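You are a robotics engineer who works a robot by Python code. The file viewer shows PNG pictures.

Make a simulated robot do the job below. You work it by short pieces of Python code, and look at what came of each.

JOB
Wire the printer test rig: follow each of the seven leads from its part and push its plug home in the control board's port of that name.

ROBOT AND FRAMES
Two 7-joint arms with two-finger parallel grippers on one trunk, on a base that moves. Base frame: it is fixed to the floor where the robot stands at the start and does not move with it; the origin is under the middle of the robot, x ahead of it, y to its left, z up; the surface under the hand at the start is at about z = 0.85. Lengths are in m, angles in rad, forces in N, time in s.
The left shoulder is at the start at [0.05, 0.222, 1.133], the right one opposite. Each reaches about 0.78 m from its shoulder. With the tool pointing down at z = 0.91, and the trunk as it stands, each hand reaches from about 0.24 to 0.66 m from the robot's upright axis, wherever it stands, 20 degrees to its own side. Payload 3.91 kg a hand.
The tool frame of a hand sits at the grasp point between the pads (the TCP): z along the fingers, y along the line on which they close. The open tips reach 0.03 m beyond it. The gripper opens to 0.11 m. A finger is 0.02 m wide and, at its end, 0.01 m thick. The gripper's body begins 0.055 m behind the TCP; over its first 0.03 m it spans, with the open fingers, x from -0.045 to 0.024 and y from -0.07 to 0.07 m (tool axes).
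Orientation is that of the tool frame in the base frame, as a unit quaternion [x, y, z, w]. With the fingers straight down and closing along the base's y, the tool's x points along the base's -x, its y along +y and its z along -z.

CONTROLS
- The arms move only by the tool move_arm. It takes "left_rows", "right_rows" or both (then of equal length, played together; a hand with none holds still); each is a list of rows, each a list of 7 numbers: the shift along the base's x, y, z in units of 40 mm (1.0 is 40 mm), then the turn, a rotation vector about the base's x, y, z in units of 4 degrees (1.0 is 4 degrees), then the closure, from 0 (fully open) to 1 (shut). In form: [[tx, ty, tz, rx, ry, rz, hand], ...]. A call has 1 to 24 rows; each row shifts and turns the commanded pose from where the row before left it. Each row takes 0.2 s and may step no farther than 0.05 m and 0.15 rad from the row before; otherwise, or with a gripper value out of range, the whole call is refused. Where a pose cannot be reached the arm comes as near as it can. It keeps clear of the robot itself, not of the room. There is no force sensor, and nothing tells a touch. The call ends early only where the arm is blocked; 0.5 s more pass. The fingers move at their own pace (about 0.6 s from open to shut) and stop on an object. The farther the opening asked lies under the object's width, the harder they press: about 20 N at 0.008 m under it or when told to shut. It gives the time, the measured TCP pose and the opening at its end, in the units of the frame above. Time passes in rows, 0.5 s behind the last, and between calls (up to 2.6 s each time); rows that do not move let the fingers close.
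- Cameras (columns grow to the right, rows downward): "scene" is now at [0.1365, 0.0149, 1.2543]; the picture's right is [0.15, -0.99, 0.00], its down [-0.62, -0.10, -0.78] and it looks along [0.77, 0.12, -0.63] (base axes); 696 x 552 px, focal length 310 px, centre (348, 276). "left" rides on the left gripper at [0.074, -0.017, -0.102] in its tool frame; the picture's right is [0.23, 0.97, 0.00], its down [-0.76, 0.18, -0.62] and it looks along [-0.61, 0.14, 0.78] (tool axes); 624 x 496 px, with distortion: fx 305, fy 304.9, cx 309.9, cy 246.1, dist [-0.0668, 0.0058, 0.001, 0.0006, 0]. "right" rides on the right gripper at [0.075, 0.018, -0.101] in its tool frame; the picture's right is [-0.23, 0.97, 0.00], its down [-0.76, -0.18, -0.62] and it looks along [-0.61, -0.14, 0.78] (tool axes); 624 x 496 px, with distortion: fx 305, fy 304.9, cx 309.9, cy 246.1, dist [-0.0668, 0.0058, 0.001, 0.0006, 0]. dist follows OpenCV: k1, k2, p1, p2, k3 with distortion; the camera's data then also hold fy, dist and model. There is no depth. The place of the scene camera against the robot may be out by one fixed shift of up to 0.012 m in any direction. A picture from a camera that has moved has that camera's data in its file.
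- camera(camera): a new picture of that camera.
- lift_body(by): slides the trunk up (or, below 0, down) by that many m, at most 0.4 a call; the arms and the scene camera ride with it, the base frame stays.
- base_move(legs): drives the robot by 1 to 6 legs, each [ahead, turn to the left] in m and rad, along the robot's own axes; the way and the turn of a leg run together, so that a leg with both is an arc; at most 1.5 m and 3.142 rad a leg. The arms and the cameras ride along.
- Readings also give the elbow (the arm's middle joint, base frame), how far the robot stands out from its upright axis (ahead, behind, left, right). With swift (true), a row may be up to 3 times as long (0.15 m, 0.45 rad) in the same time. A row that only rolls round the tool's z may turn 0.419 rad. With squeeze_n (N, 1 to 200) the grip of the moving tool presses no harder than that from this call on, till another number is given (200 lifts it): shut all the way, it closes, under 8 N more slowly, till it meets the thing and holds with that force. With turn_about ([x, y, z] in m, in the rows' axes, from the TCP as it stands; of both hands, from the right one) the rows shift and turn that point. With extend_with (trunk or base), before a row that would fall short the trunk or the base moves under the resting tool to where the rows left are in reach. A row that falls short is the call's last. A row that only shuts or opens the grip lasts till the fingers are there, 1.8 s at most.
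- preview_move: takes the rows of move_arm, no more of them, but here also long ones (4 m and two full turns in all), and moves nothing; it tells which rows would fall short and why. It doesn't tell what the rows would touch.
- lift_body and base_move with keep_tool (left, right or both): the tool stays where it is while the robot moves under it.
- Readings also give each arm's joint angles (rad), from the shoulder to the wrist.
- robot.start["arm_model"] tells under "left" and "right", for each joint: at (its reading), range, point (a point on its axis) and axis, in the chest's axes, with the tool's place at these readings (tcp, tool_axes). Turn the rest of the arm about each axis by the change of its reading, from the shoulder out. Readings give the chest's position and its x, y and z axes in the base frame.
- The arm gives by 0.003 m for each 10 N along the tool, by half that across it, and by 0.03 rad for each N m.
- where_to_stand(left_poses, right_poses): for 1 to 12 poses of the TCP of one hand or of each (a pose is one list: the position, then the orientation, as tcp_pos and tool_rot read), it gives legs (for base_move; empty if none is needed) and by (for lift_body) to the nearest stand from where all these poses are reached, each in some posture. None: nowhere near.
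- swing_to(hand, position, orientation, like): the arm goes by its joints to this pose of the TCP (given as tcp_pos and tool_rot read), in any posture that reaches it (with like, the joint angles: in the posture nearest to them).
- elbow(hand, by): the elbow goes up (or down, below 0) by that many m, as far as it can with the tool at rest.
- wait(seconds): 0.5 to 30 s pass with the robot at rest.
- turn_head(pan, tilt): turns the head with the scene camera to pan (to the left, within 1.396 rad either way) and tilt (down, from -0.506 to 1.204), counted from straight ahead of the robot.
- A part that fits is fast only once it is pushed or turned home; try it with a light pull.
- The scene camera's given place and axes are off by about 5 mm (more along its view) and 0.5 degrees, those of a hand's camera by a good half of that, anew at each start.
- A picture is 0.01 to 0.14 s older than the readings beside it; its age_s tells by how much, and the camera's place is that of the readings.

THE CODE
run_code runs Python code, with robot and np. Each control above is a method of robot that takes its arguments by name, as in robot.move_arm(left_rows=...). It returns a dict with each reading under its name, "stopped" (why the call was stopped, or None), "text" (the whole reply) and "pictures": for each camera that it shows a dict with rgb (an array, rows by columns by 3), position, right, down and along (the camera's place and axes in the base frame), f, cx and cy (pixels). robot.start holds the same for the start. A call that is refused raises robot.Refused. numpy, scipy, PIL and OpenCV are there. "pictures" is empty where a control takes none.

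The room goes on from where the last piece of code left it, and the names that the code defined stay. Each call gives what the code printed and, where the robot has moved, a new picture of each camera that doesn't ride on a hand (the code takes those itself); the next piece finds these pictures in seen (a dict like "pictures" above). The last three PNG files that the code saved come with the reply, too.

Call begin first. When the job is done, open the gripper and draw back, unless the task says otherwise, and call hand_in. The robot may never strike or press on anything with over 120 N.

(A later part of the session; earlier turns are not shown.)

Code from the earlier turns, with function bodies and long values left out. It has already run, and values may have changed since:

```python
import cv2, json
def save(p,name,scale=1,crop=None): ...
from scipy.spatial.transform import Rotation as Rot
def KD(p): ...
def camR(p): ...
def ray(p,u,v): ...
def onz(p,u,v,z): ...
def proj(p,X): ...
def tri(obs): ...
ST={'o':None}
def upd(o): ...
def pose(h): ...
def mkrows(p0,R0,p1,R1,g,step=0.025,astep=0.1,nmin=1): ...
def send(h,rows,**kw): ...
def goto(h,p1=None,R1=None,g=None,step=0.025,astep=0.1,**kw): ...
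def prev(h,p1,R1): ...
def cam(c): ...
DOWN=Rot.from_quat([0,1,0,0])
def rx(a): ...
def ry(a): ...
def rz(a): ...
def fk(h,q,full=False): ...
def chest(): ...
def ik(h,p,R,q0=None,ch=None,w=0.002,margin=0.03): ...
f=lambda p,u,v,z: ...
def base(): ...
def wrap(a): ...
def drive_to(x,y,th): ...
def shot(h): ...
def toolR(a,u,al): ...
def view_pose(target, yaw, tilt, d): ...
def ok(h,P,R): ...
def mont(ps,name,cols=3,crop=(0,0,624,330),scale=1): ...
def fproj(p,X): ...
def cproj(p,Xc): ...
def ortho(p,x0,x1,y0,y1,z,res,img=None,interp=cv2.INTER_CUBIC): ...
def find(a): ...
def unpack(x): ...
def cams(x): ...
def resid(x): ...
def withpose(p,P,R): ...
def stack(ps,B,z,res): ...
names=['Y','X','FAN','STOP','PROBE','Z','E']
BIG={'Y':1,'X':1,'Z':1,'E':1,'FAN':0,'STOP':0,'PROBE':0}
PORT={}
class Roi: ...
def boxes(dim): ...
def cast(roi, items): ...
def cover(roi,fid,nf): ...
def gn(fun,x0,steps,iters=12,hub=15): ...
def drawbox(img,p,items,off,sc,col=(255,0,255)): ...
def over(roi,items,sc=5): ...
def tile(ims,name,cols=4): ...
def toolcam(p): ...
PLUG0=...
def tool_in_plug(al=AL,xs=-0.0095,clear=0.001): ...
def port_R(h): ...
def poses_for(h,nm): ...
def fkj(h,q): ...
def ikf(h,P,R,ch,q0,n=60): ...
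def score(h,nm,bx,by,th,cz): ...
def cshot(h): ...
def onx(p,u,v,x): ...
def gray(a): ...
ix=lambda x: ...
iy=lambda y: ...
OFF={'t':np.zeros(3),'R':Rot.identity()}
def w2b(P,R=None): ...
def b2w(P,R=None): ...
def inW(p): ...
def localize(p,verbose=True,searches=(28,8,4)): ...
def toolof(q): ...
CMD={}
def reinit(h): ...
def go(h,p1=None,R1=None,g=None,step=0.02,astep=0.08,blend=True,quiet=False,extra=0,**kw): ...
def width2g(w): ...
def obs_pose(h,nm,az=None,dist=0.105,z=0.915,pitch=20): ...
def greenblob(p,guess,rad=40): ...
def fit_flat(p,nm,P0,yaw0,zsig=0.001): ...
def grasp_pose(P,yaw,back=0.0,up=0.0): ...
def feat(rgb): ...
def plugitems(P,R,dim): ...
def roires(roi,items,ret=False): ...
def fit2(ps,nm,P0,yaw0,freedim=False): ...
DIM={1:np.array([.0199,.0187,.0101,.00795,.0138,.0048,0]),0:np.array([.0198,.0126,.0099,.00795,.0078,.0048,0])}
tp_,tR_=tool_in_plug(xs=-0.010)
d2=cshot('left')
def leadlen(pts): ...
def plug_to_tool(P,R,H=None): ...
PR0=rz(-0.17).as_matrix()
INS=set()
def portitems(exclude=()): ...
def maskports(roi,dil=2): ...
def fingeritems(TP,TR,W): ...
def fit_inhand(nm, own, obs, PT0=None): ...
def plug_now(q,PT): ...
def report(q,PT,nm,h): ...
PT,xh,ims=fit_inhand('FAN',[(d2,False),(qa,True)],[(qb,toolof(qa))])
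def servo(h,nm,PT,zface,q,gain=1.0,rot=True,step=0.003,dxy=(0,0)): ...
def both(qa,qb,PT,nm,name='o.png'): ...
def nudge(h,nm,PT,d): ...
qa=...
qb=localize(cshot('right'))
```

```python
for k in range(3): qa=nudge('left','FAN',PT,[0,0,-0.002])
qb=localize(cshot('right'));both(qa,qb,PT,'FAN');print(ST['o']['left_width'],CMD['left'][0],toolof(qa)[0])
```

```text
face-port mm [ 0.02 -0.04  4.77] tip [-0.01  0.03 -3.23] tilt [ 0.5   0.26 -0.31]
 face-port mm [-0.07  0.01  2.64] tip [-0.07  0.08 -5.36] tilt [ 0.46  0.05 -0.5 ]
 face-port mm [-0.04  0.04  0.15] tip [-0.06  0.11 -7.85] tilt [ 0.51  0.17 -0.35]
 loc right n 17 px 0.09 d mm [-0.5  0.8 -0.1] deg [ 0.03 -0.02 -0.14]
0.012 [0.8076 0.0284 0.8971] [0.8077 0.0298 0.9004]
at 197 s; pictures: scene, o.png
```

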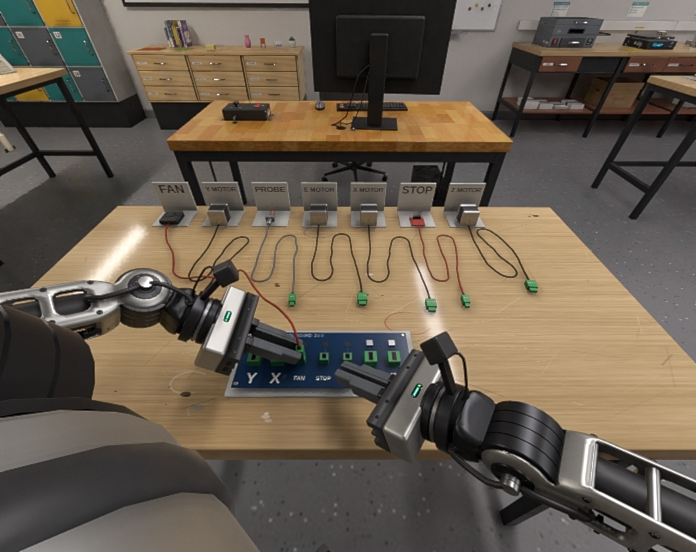

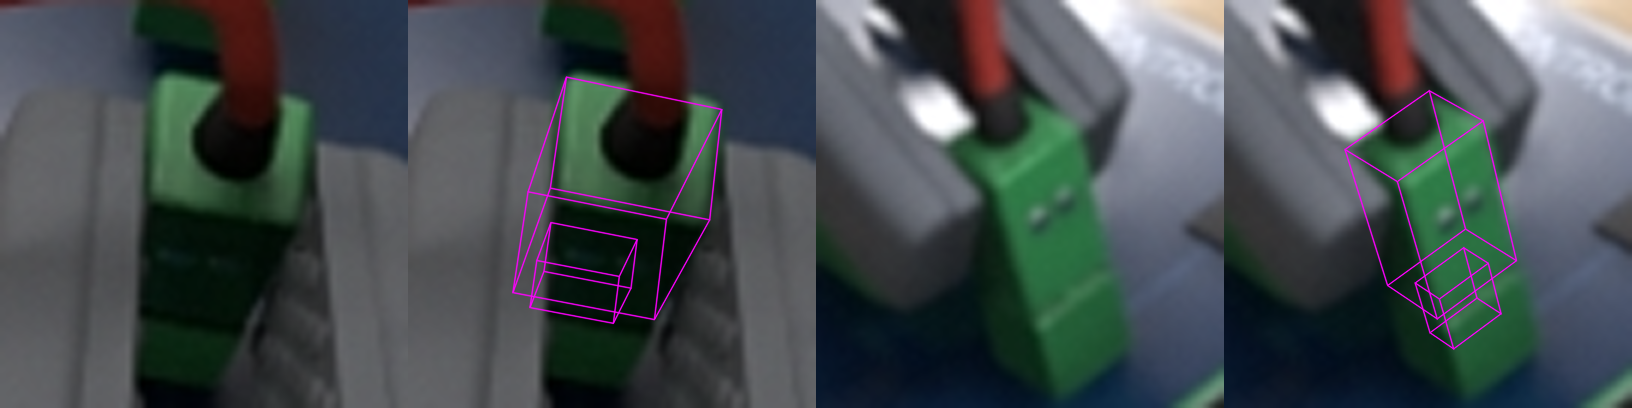

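```python
for k in range(2): qa=nudge('left','FAN',PT,[0,0,-0.0015])
print('unload');qa=nudge('left','FAN',PT,[0,0,0.0055])
print('pull');qa=nudge('left','FAN',PT,[0,0,0.0015])
print(CMD['left'][0],toolof(qa)[0])
qb=localize(cshot('right'));both(qa,qb,PT,'FAN')
```

```text
face-port mm [-0.04  0.06 -0.26] tip [-0.07  0.13 -8.26] tilt [ 0.49  0.23 -0.34]
 face-port mm [-0.04  0.08 -0.39] tip [-0.08  0.18 -8.39] tilt [ 0.76  0.22 -0.36]
unload
 face-port mm [-0.04  0.06 -0.31] tip [-0.05  0.08 -8.31] tilt [ 0.09  0.06 -0.31]
pull
 face-port mm [-0.05  0.07 -0.3 ] tip [-0.05  0.06 -8.3 ] tilt [-0.09  0.04 -0.3 ]
[0.8076 0.0284 0.9011] [0.8077 0.0301 0.9002]
 loc right n 16 px 0.08 d mm [ 0.9 -1.4  0.6] deg [ 0.1   0.01 -0.05]
at 200 s; pictures: scene, o.png
```

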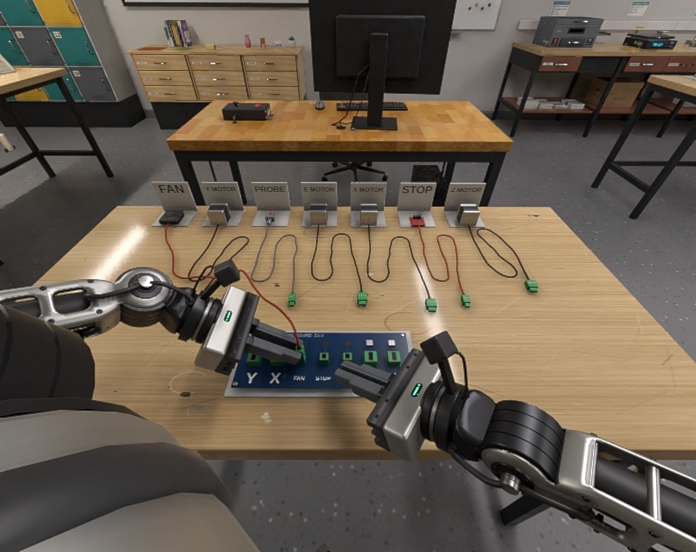

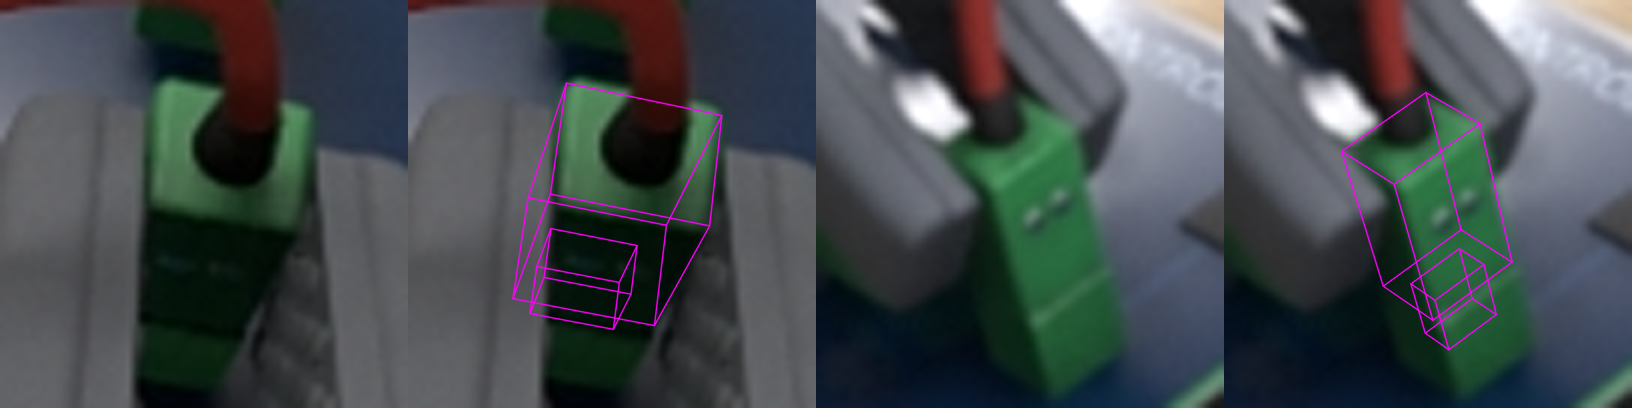

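```python
def release(h,nm):
    w=(0.019 if BIG[nm] else 0.013)
    go(h,g=width2g(w+0.012),extra=3,blend=False)
    R=CMD[h][1]
    go(h,CMD[h][0]-R.apply([0,0,0.03]),step=0.006,blend=False)
    go(h,CMD[h][0]+[0.03,0,0.04],step=0.012)
    INS.add(nm)
qa=nudge('left','FAN',PT,[0,0,-0.0015])
release('left','FAN')
a=cshot('left');b=cshot('right')
mont([a,b],'m.png',2,(0,0,624,330),1.4)
```

```text
face-port mm [-0.06  0.06 -0.29] tip [-0.06  0.05 -8.29] tilt [-0.07  0.   -0.33]
left at [0.8064 0.0299 0.8999] err [-1.2  1.5  0.3] [ 0.03 -0.03 -0.06] w 0.0251
left at [0.8065 0.0028 0.9167] err [-0.7 -0.3  0.9] [-0.09 -0.14 -0.03] w 0.0251
left at [0.8361 0.0024 0.9554] err [-1.1 -0.7 -0.4] [-0.09 -0.14 -0.03] w 0.0251
at 204 s; pictures: scene, m.png
```

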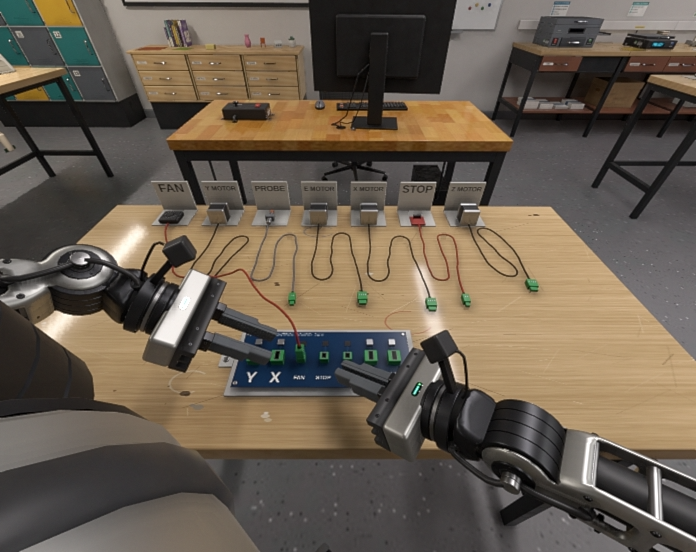

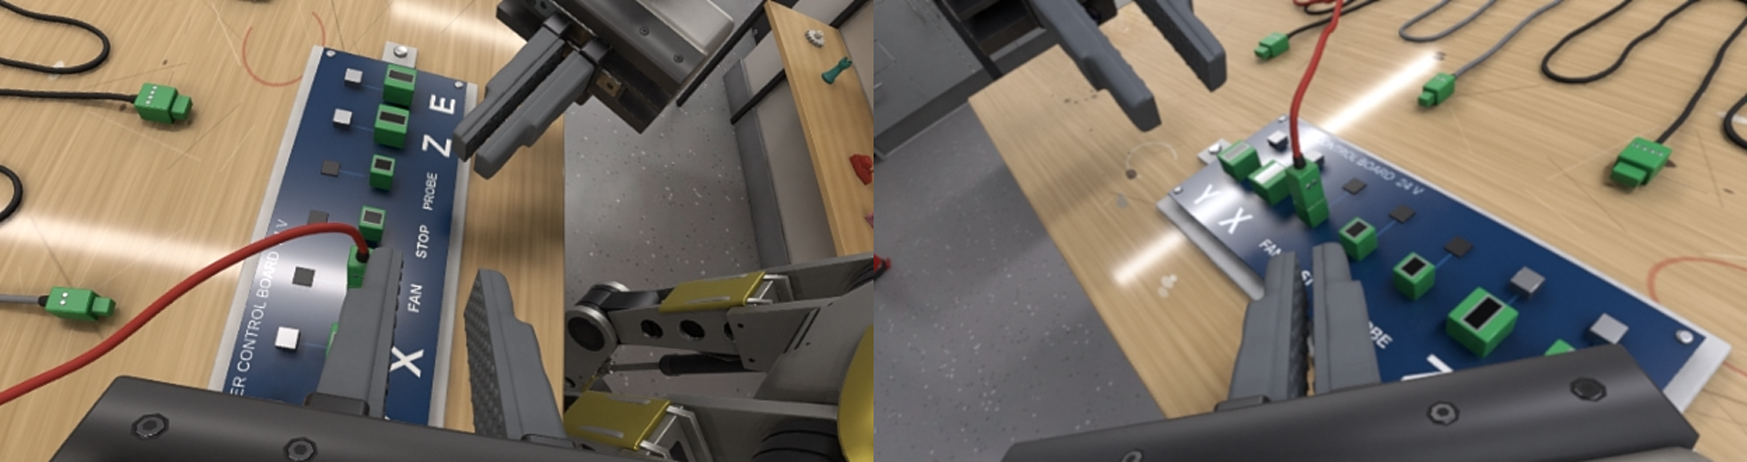

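```python
go('left',CMD['left'][0]+[0,0,0.07])
go('right',CMD['right'][0]+[0.05,0.07,0.02])
go('left',[0.74,0.10,1.02],rz(-20)*DOWN,g=width2g(0.045))
s=cam('scene');save(s,'s.png',3,(100,170,600,410))
x_,y_,yw=PLUG0['X']
print(ok('left',[x_+0.01,y_,0.93],rz(yw)*DOWN))
```

```text
left at [0.8386 0.0033 1.0253] err [ 1.6  0.3 -0.4] [-0.18 -0.15 -0.13] w 0.0251
right at [0.9177 0.2123 0.936 ] err [-0.4  0.   1.2] [-0.04  0.2  -0.14] w 0.0045
!! off by [ 84.4 -85.2   3.8] ['left hand out of reach, approached as far as the arm can: row 3 (row 3: joint 4 at its end (1 is at the shoulder); short by 0.003 m and 0.035 rad)']
left at [0.8244 0.0148 1.0238] err [ 84.4 -85.2   3.8] [ 44.07  30.33 -56.16] w 0.0449
   left hand would fall short: row 1, 2, 3, 4, 5 (row 1: joint 4 at its end (1 is at the shoulder); short by 0.049 m and 0.262 rad; another posture of the arm reaches the last pose; with extend_with the robot looks for a place from which the rows are in reach)
False
at 208 s; pictures: scene, s.png
```

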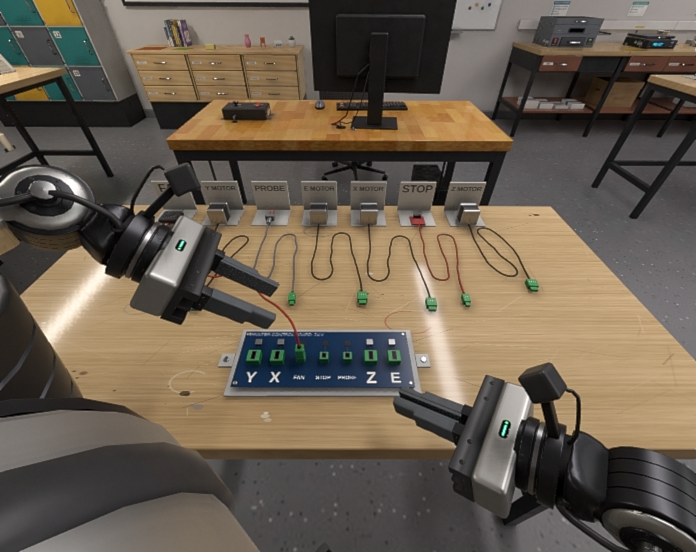

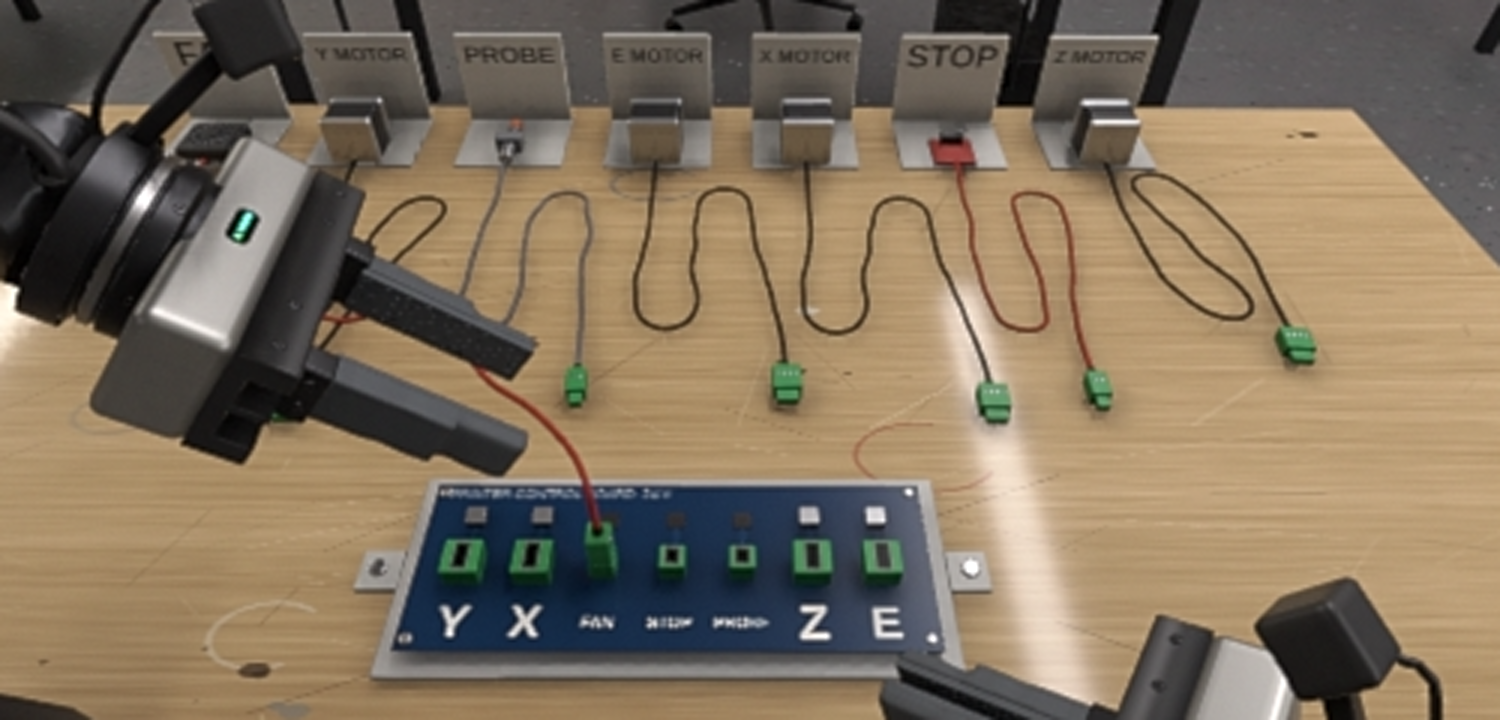

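```python
def gok(h,P,R=None,**kw):
    if R is None:R=CMD[h][1]
    if not ok(h,P,R): raise RuntimeError('not in reach')
    return go(h,P,R,**kw)
gok('left',[0.72,0.0,1.02])
gok('left',[0.69,0.12,1.0],rz(-10)*DOWN)
def measure(h,nm,hover=0.915):
    x_,y_,yw=PLUG0[nm];P0=w2b([x_,y_,0.8565])
    gok(h,[P0[0]+0.012,P0[1],hover+0.04],rz(yw)*DOWN);go(h,[P0[0]+0.012,P0[1],hover])
    a=cshot(h);Pp,yw,i1=fit_flat(a,nm,P0,yw,zsig=0.0001)
    gok(h,*grasp_pose(Pp,yw,back=0.01,up=0.022))
    b=cshot(h);Pp2,yw2,ims=fit2([a,b],nm,Pp,yw)
    tile(ims,'o.png');save(b,'l.png',1.5,(0,0,624,330));print(ST['o'][h+'_joint angles'])
    return a,b,Pp2,yw2
ma,mb,Pp,yw=measure('left','X')
```

```text
left at [0.719  0.0005 1.0204] err [-1.   0.5  0.4] [ 0.08 -0.07 -0.03] w 0.0449
left at [0.69   0.1195 1.0001] err [ 0.  -0.5  0.1] [-0.14 -0.33 -0.44] w 0.0449
left at [0.705  0.2858 0.9549] err [-2.  -1.2 -0.1] [-0.22 -0.24 -0.19] w 0.0449
left at [0.7047 0.2874 0.914 ] err [-2.3  0.4 -1. ] [-0.16 -0.18 -0.25] w 0.0449
 fit X [693.4 285.6 856.1] yaw -1.9 rms 6.7
left at [0.6635 0.2865 0.9131] err [ 1.3 -0.1  0.3] [ 0.12 -0.3  -0.22] w 0.0449
 fit2 X [693.4 285.6 856.1] yaw -1.9 rms 5.7 []
[1.292, 0.307, -1.136, 0.483, -1.583, 1.878, 0.846]
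at 218 s; pictures: scene, o.png, l.png
```

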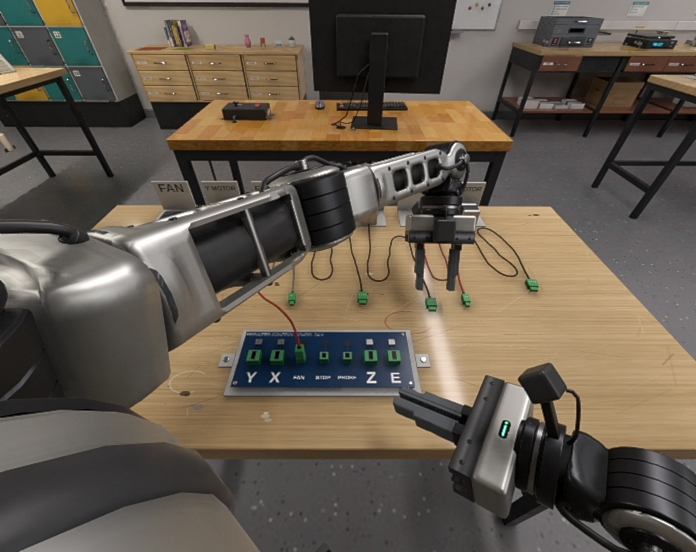

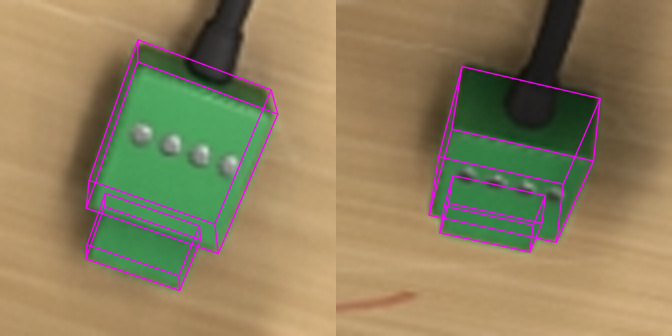

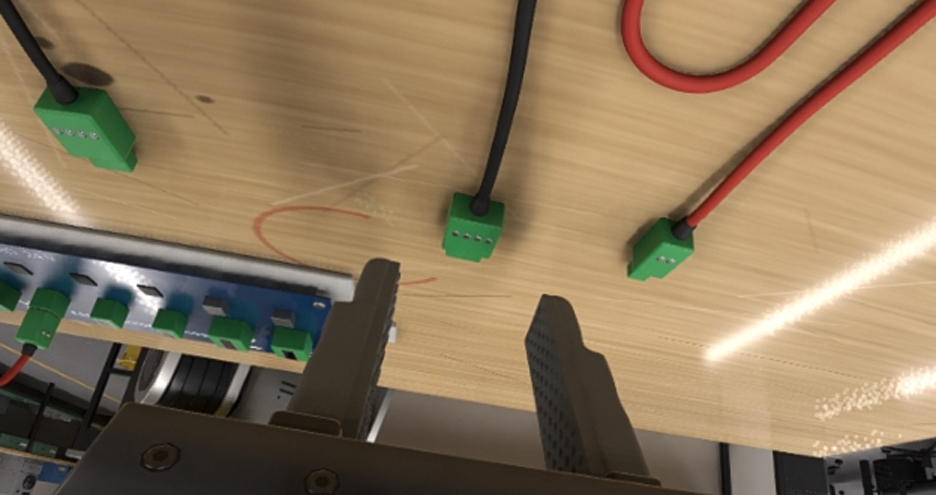

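```python
tp_,tR_=tool_in_plug(xs=-0.0105)
def pick(h,nm,Pp,yw,ma,lift=0.03):
    w=0.019 if BIG[nm] else 0.013
    Pp=np.array(Pp);Pp[2]=0.5*Pp[2]+0.5*w2b([Pp[0],Pp[1],0.8563])[2]
    gok(h,*grasp_pose(Pp,yw,up=0.006),step=0.008,g=width2g(w+0.018))
    c=cshot(h);P2,y2,ims=fit2([ma,c],nm,Pp,yw)
    Pp=0.6*Pp+0.4*P2
    go(h,*grasp_pose(Pp,yw),step=0.003)
    d0=cshot(h)
    go(h,g=width2g(w+0.005),blend=False,quiet=True)
    go(h,g=1.0,extra=2,blend=False)
    d1=cshot(h)
    go(h,CMD[h][0]+[0,0,lift],step=0.008)
    d2=cshot(h)
    mont([d0,d1,d2],'m.png',3,(250,130,380,250),4)
    return d2
d2=pick('left','X',Pp,yw,ma)
```

```text
left at [0.6686 0.2869 0.8886] err [1.6 0.5 0.2] [ 0.02 -0.16 -0.28] w 0.0371
 fit2 X [693.2 285.6 856.5] yaw -2.0 rms 5.5 []
left at [0.6663 0.285  0.8836] err [-0.6 -1.4  1. ] [ 0.13 -0.16 -0.25] w 0.0371
left at [0.6664 0.285  0.8835] err [-0.4 -1.2  0.8] [ 0.1  -0.13 -0.2 ] w 0.0182
left at [0.666  0.2862 0.9125] err [-0.8  0.  -0.2] [ 0.1  -0.13 -0.2 ] w 0.0182
at 223 s; pictures: scene, m.png
```

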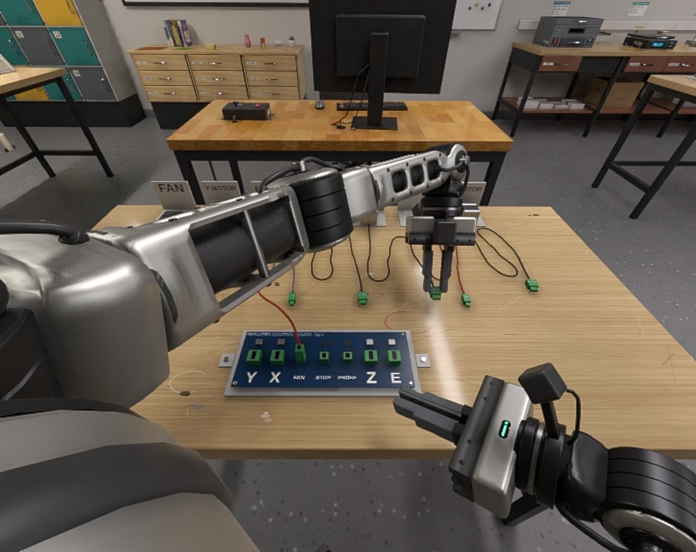

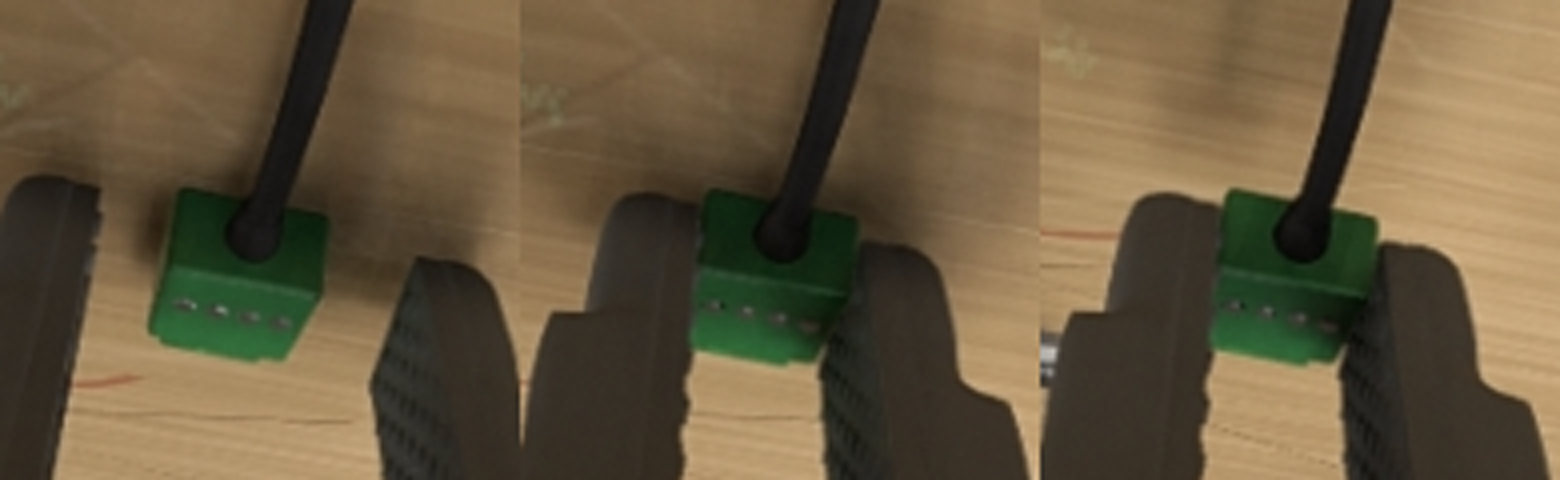

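```python
def slerp(Ra,Rb,t): return Rot.from_rotvec((Rb*Ra.inv()).as_rotvec()*t)*Ra
def carry(h,way):
    for P,R in way:
        gok(h,*plug_to_tool(*w2b(P,R)),step=0.012,astep=0.06)
Rg=rz(yw);Ri=port_R('left')
carry('left',[([0.70,0.27,0.93],slerp(Rg,Ri,0.1)),([0.75,0.14,0.965],slerp(Rg,Ri,0.55)),(PORT['X']+[0,-0.003,0.09],Ri)])
save(cshot('left'),'l.png',1.2,(0,0,624,330))
```

```text
left at [0.6786 0.2708 0.9595] err [1.6 0.4 0.2] [ 0.01 -0.11  0.37] w 0.0182
left at [0.7434 0.1291 0.9982] err [ 0.7 -0.9 -1.9] [ 0.38  0.02 -0.06] w 0.0183
left at [ 0.8077 -0.0092  0.991 ] err [-0.3 -0.3 -1.2] [ 0.02 -0.31 -0.28] w 0.0183
at 232 s; pictures: scene, l.png
```

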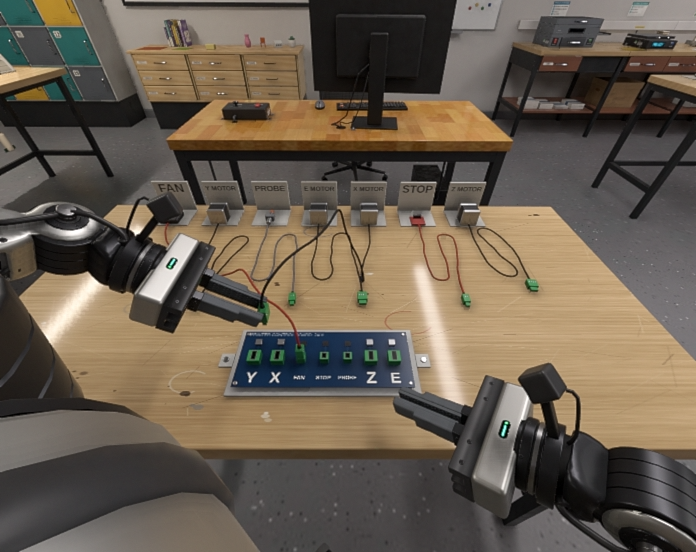

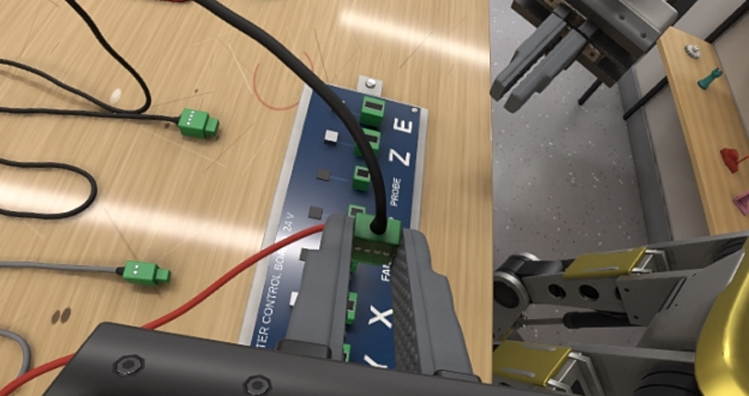

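```python
def hover_measure(h,nm,d2,az=None):
    o='right' if h=='left' else 'left'
    gok(h,*plug_to_tool(*w2b(PORT[nm]+[0,0,0.016],port_R(h))),step=0.008)
    gok(o,*obs_pose(o,nm,az),step=0.012)
    a=cshot(h);b=cshot(o);qa=localize(a);qb=localize(b)
    mont([a,b],'m.png',2,(130,0,500,290),2)
    PT,xh,ims=fit_inhand(nm,[(d2,False),(qa,True)],[(qb,toolof(qa))])
    report(qa,PT,nm,h);tile(ims,'o.png');return qa,qb,PT
qa,qb,PT=hover_measure('left','X',d2)
```

```text
left at [ 0.8085 -0.0064  0.9163] err [ 0.5 -0.5 -1.9] [ 0.13 -0.07  0.13] w 0.0183
right at [0.8659 0.1063 0.9147] err [-2.4 -0.  -0.3] [0.04 0.2  0.  ] w 0.0045
 loc left n 34 px 0.07 d mm [-0.5 -1.  -0.3] deg [ 0.05 -0.04  0.05]
 loc right n 17 px 0.06 d mm [0.3 1.8 1. ] deg [ 0.08  0.   -0.09]
 in hand: mm [-0.58  0.43 -0.39] deg [-0.74 -0.99  0.84] rms 5.3
 face-port mm [ 0.85  0.32 15.97] tip [0.98 0.18 7.98] tilt [-0.99 -0.95  0.72]
at 237 s; pictures: scene, m.png, o.png
```

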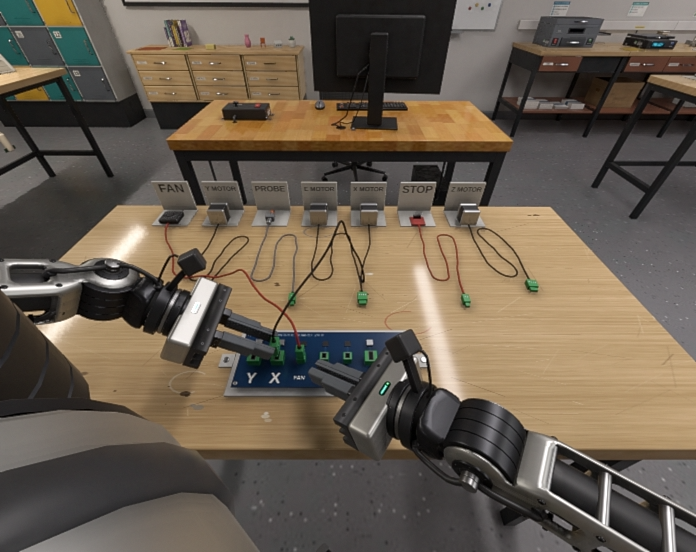

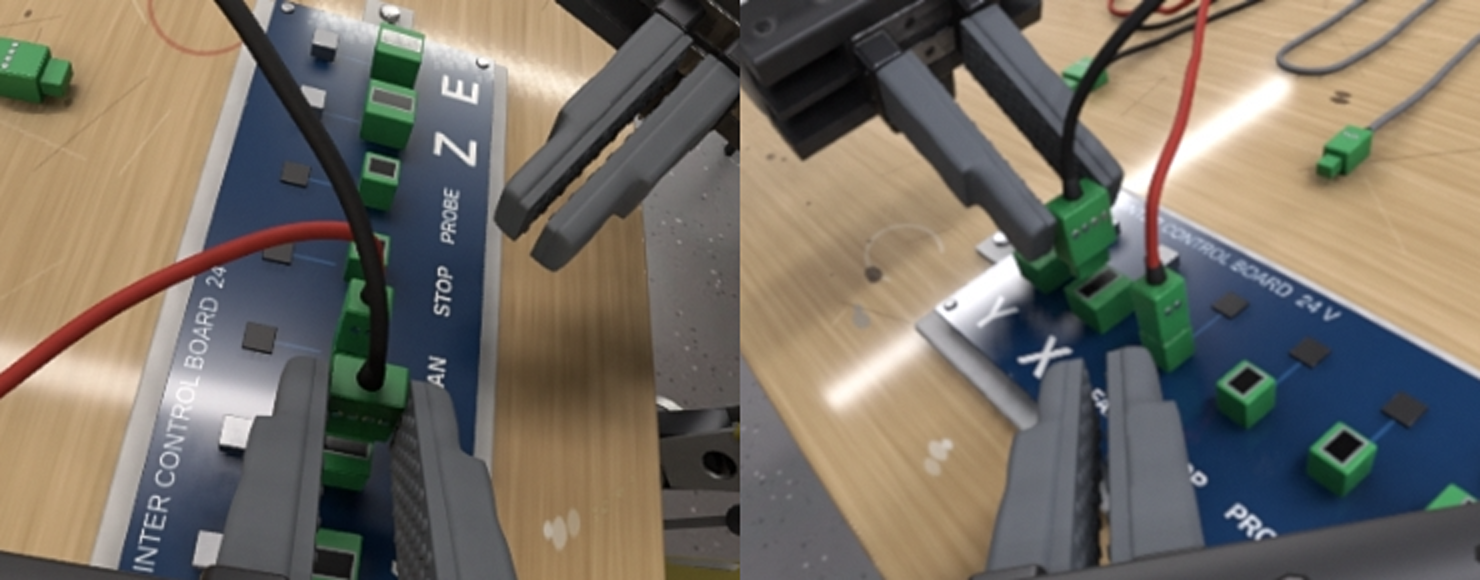

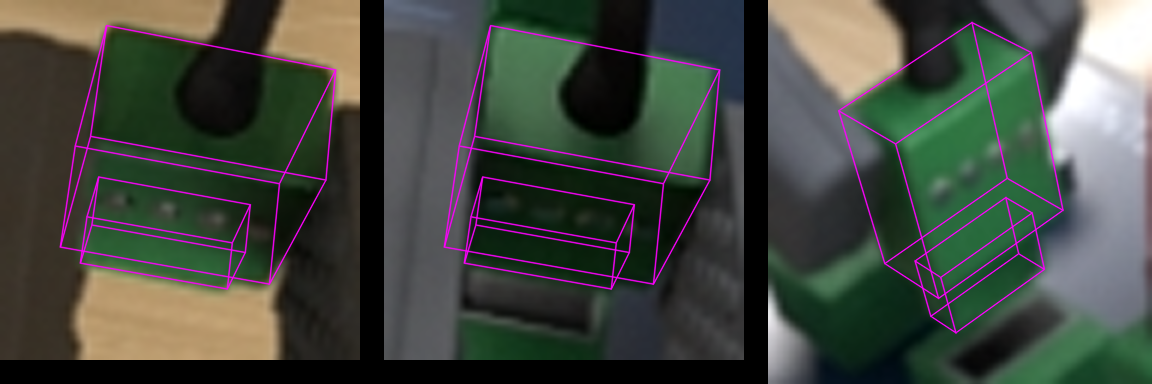

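```python
def insert(h,nm,PT,qa,maxlag=0.009):
    o='right' if h=='left' else 'left'
    qa=servo(h,nm,PT,0.012,qa)
    qa=servo(h,nm,PT,0.010,qa,gain=0.8)
    for k in range(3):
        P,R=plug_now(qa,PT);tip=P+R.apply([.008,0,0])-PORT[nm]
        if np.hypot(*tip[:2])<0.0005:break
        qa=servo(h,nm,PT,0.0095,qa,rot=False,gain=0.7)
    z=plug_now(qa,PT)[0][2]-PORT[nm][2];zc=z
    print('push')
    while z>0.0003 and z-zc<maxlag:
        qa=nudge(h,nm,PT,[0,0,-0.002]);zc-=0.002;z=plug_now(qa,PT)[0][2]-PORT[nm][2]
    print('lag mm',(z-zc)*1000)
    qb=localize(cshot(o));both(qa,qb,PT,nm);return qa,zc
qa,zc=insert('left','X',PT,qa)
```

```text
face-port mm [-0.3   0.63 12.19] tip [-0.3   0.62  4.19] tilt [-0.07  0.03 -0.05]
 face-port mm [ 0.48 -0.6   9.12] tip [ 0.49 -0.61  1.12] tilt [-0.05 -0.01 -0.07]
 face-port mm [ 0.05 -0.62  9.49] tip [ 0.05 -0.62  1.49] tilt [-0.03  0.01 -0.07]
 face-port mm [-0.04  0.33  9.38] tip [-0.05  0.33  1.38] tilt [-0.04  0.01 -0.05]
push
 face-port mm [-0.02  0.2   8.52] tip [-0.02  0.2   0.52] tilt [-0.04  0.01 -0.06]
 face-port mm [0.01 0.2  7.29] tip [ 0.    0.21 -0.71] tilt [ 0.09  0.03 -0.07]
 face-port mm [0.13 0.17 6.01] tip [ 0.12  0.21 -1.99] tilt [ 0.27  0.08 -0.07]
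 face-port mm [0.22 0.16 4.92] tip [ 0.22  0.22 -3.08] tilt [ 0.42 -0.01 -0.12]
 face-port mm [0.29 0.15 3.98] tip [ 0.28  0.23 -4.02] tilt [ 0.57  0.06 -0.07]
 face-port mm [0.11 0.17 0.73] tip [ 0.1   0.24 -7.27] tilt [ 0.54  0.08 -0.04]
 face-port mm [ 0.02  0.19 -0.24] tip [ 0.03  0.26 -8.24] tilt [ 0.57 -0.06 -0.15]
lag mm 4.378851707008234
 loc right n 22 px 0.07 d mm [-0.4 -0.9  0. ] deg [ 0.1  -0.09 -0.16]
at 245 s; pictures: scene, o.png
```

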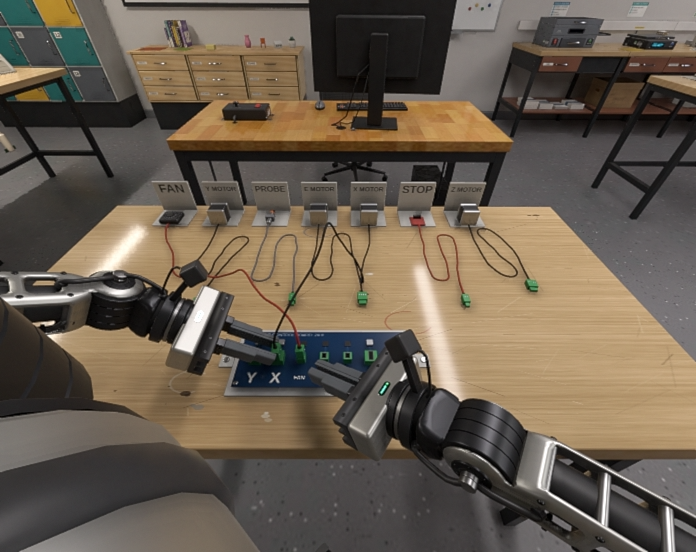

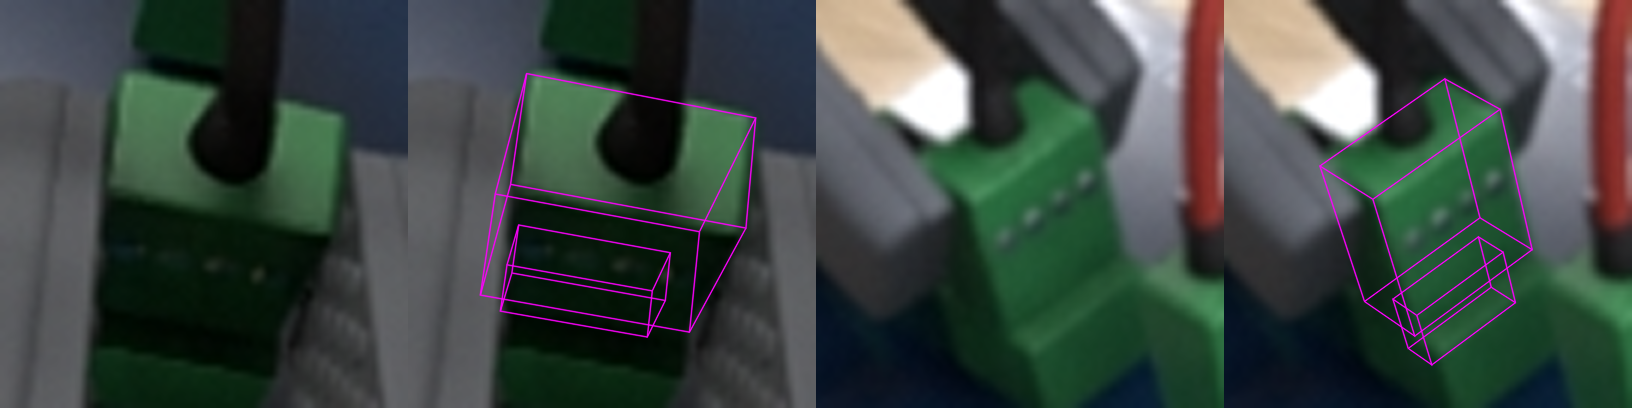

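```python
def seat(h,nm,PT,qa,zc):
    zf=lambda q:plug_now(q,PT)[0][2]-PORT[nm][2]
    z0=zf(qa);d=min(-0.002,(-0.007)-zc);d=max(d,-0.005)
    qa=nudge(h,nm,PT,[0,0,d]);zc+=d;z1=zf(qa)
    print('pull');d=0.0012-zc;qa=nudge(h,nm,PT,[0,0,d]);z2=zf(qa)
    qa=nudge(h,nm,PT,[0,0,-0.002]);z3=zf(qa)
    good=abs(z1-z0)<0.0007 and z2-z1<0.0003 and z3<0.0004
    print('seated',good);return good
if seat('left','X',PT,qa,zc):
    release('left','X')
    a=cshot('left');b=cshot('right');mont([a,b],'m.png',2,(0,0,624,330),1.4)
```

```text
face-port mm [ 0.05  0.2  -0.36] tip [ 0.04  0.32 -8.36] tilt [ 0.87  0.13 -0.1 ]
pull
 face-port mm [ 0.05  0.21 -0.23] tip [ 0.06  0.18 -8.23] tilt [-0.22 -0.04 -0.06]
 face-port mm [ 0.04  0.24 -0.24] tip [ 0.04  0.22 -8.24] tilt [-0.15 -0.   -0.12]
seated True
left at [ 0.8069 -0.0067  0.9011] err [-0.3 -0.3 -0.7] [-0.25  0.04 -0.22] w 0.031
left at [ 0.8072 -0.0328  0.9166] err [ 0.1 -0.6 -0.6] [-0.25  0.04 -0.22] w 0.031
left at [ 0.8374 -0.0325  0.9562] err [ 0.3 -0.3 -1. ] [-0.22  0.01 -0.32] w 0.031
at 252 s; pictures: scene, m.png
```

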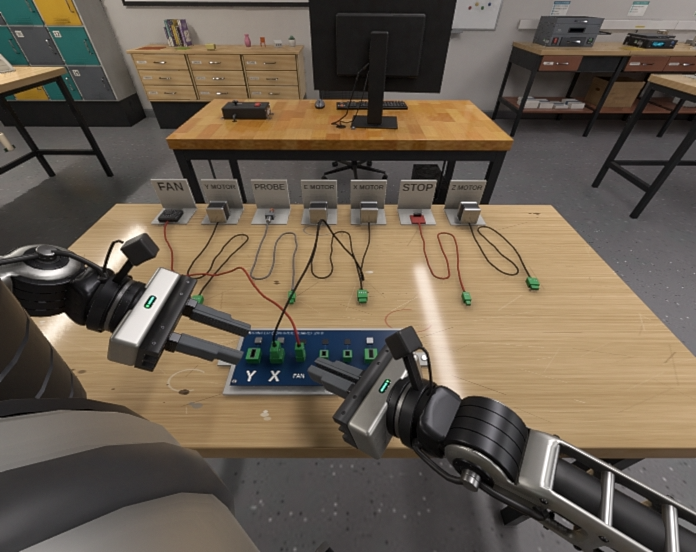

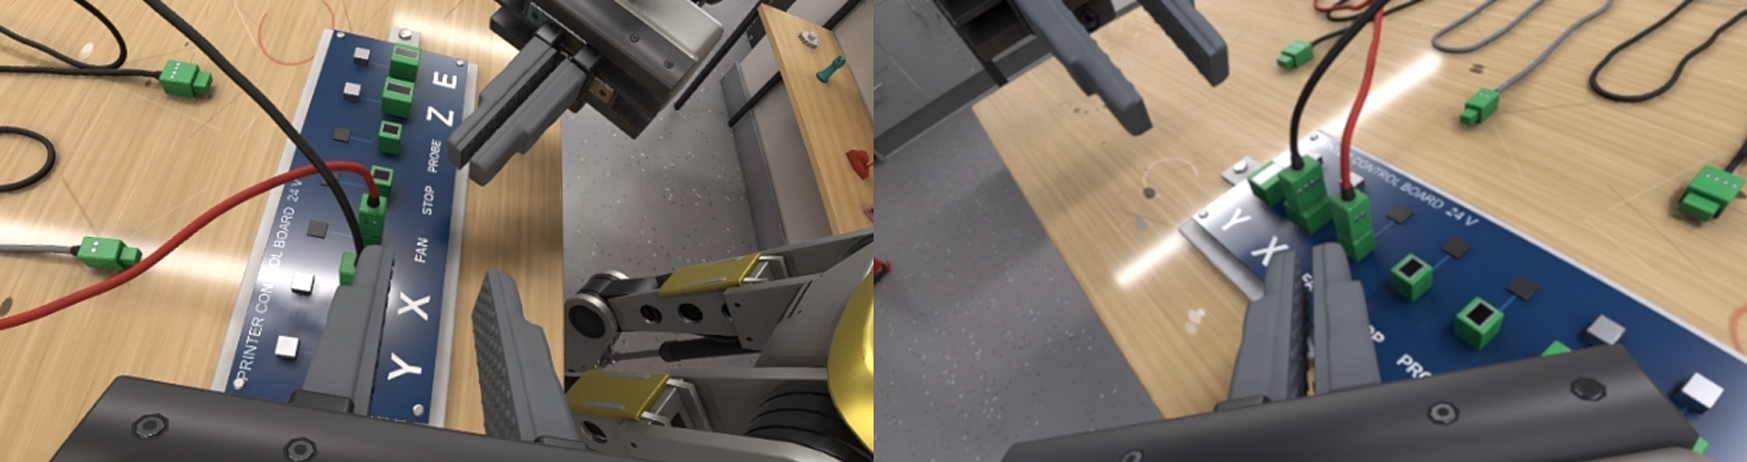

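```python
gok('left',[0.82,-0.10,0.985])
gok('left',[0.76,-0.14,1.01],slerp(CMD['left'][1],DOWN,0.4))
gok('left',[0.73,-0.16,0.99],DOWN,g=width2g(0.045))
a=cshot('left');save(a,'l.png',1.6,(0,0,624,330));T1=a
s=cam('scene');save(s,'s.png',3,(100,170,600,410));TS=s
```

```text
left at [ 0.8204 -0.1007  0.9841] err [ 0.4 -0.7 -0.9] [-0.14  0.03  0.02] w 0.031
left at [ 0.7599 -0.1397  1.0093] err [-0.1  0.3 -0.7] [ 0.01  0.08 -0.23] w 0.031
left at [ 0.7318 -0.16    0.9903] err [1.8 0.  0.3] [-0.11  0.   -0.11] w 0.045
at 259 s; pictures: scene, l.png, s.png
```

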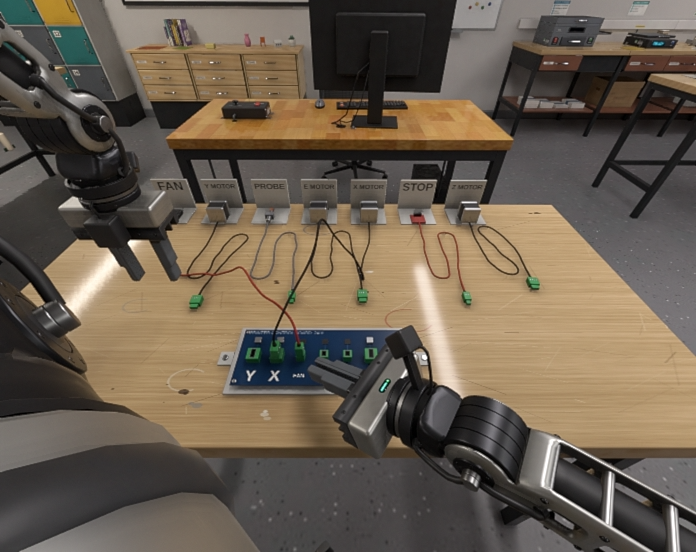

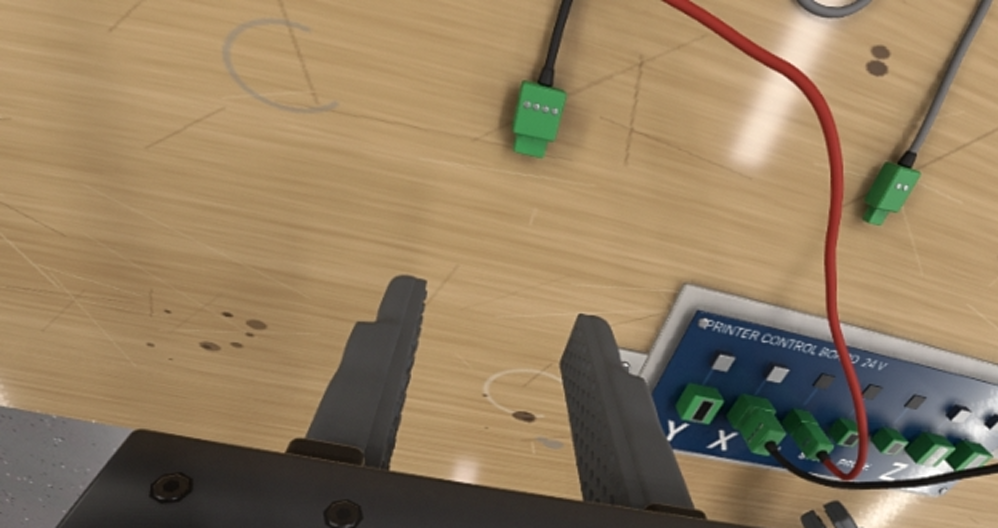

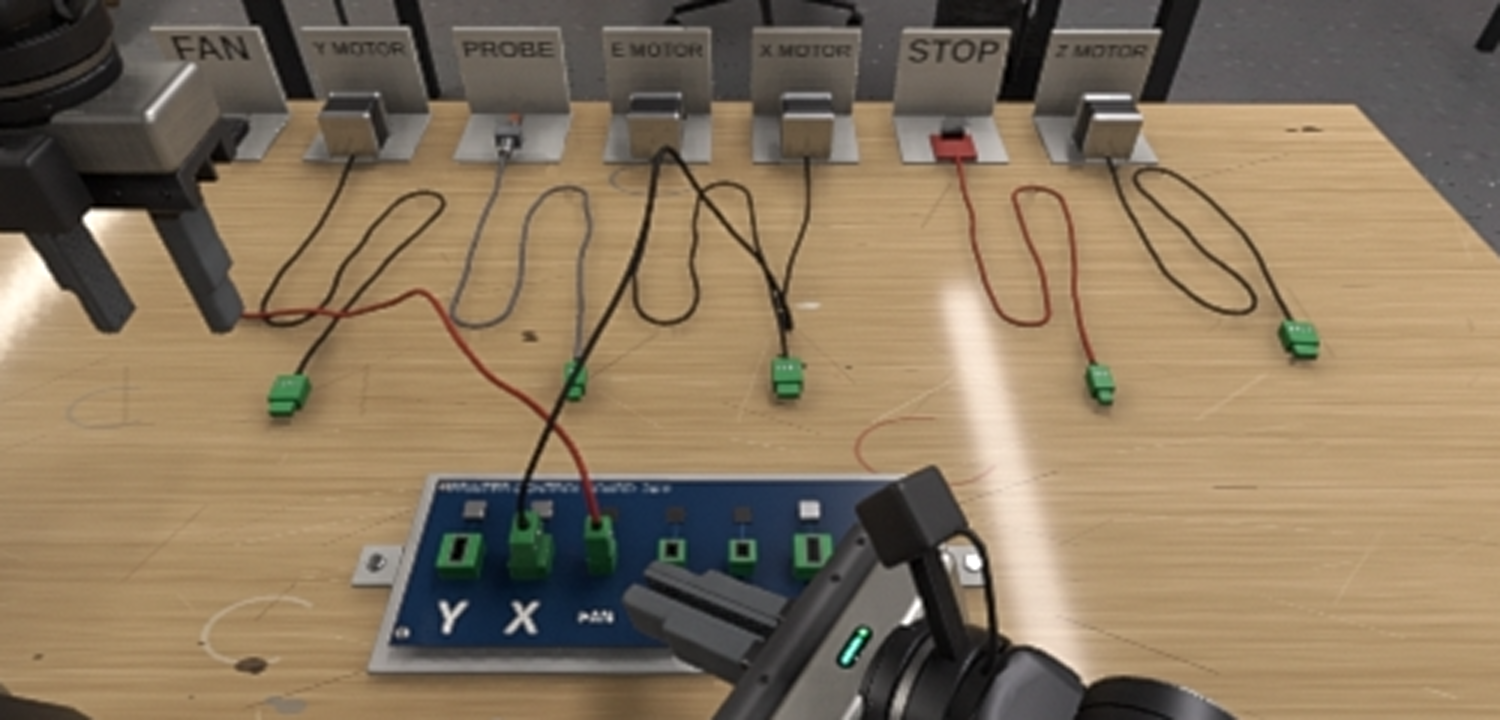

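```python
def curve3d(pa,ptsa,pb,ptsb):
    # for each pixel of a, the best crossing with the polyline in b
    Bp=np.array(ptsb,float);Bd=np.vstack([np.linspace(Bp[i],Bp[i+1],15) for i in range(len(Bp)-1)])
    for u,v in ptsa:
        best=min(((np.abs(np.concatenate(e)).sum(),tuple(X)) for X,e in (tri([(pa,u,v),(pb,*w)]) for w in Bd) if 0.84<X[2]<1.06),default=None)
        print((round(u),round(v)),None if best is None else (np.round(best[1],3),round(best[0],1)))
sc=lambda L:[(100+u/3,170+v/3) for u,v in L]
curve3d(T1,[(u/1.6,v/1.6) for u,v in [(668,0),(740,45),(800,78),(832,140),(832,260),(845,360)]],TS,sc([(250,316),(340,313),(385,303),(420,292),(445,320),(490,375),(540,410),(575,455),(596,515)]))
```

```text
(418, 0) (array([ 0.636, -0.12 ,  0.877]), np.float64(0.8))
(462, 28) (array([ 0.642, -0.094,  0.89 ]), np.float64(1.1))
(500, 49) (array([ 0.647, -0.074,  0.902]), np.float64(5.6))
(520, 88) (array([ 0.663, -0.065,  0.918]), np.float64(14.8))
(520, 162) (array([ 0.693, -0.054,  0.941]), np.float64(2.5))
(528, 225) (array([ 0.717, -0.043,  0.962]), np.float64(0.2))
at 259 s; pictures: none, as the robot has not moved
```

```python
PLUG0['Y']=(0.694,-0.154,0)
ma,mb,Pp,yw=measure('left','Y')
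```

```text
left at [ 0.7053 -0.1535  0.9561] err [-0.7  0.5  1.1] [ 0.    0.   -0.23] w 0.045
left at [ 0.7065 -0.1548  0.9156] err [ 0.5 -0.8  0.6] [ 0.    0.   -0.19] w 0.045
 fit Y [ 692.9 -150.9  856.2] yaw 0.8 rms 6.0
left at [ 0.6623 -0.1507  0.9119] err [ 1.1  0.6 -1. ] [-0.14 -0.05  0.16] w 0.045
 fit2 Y [ 692.7 -151.1  856.7] yaw 1.0 rms 5.2 []
[-0.686, 2.002, -0.241, 1.285, -0.668, 1.398, 0.173]
at 263 s; pictures: scene, o.png, l.png
```

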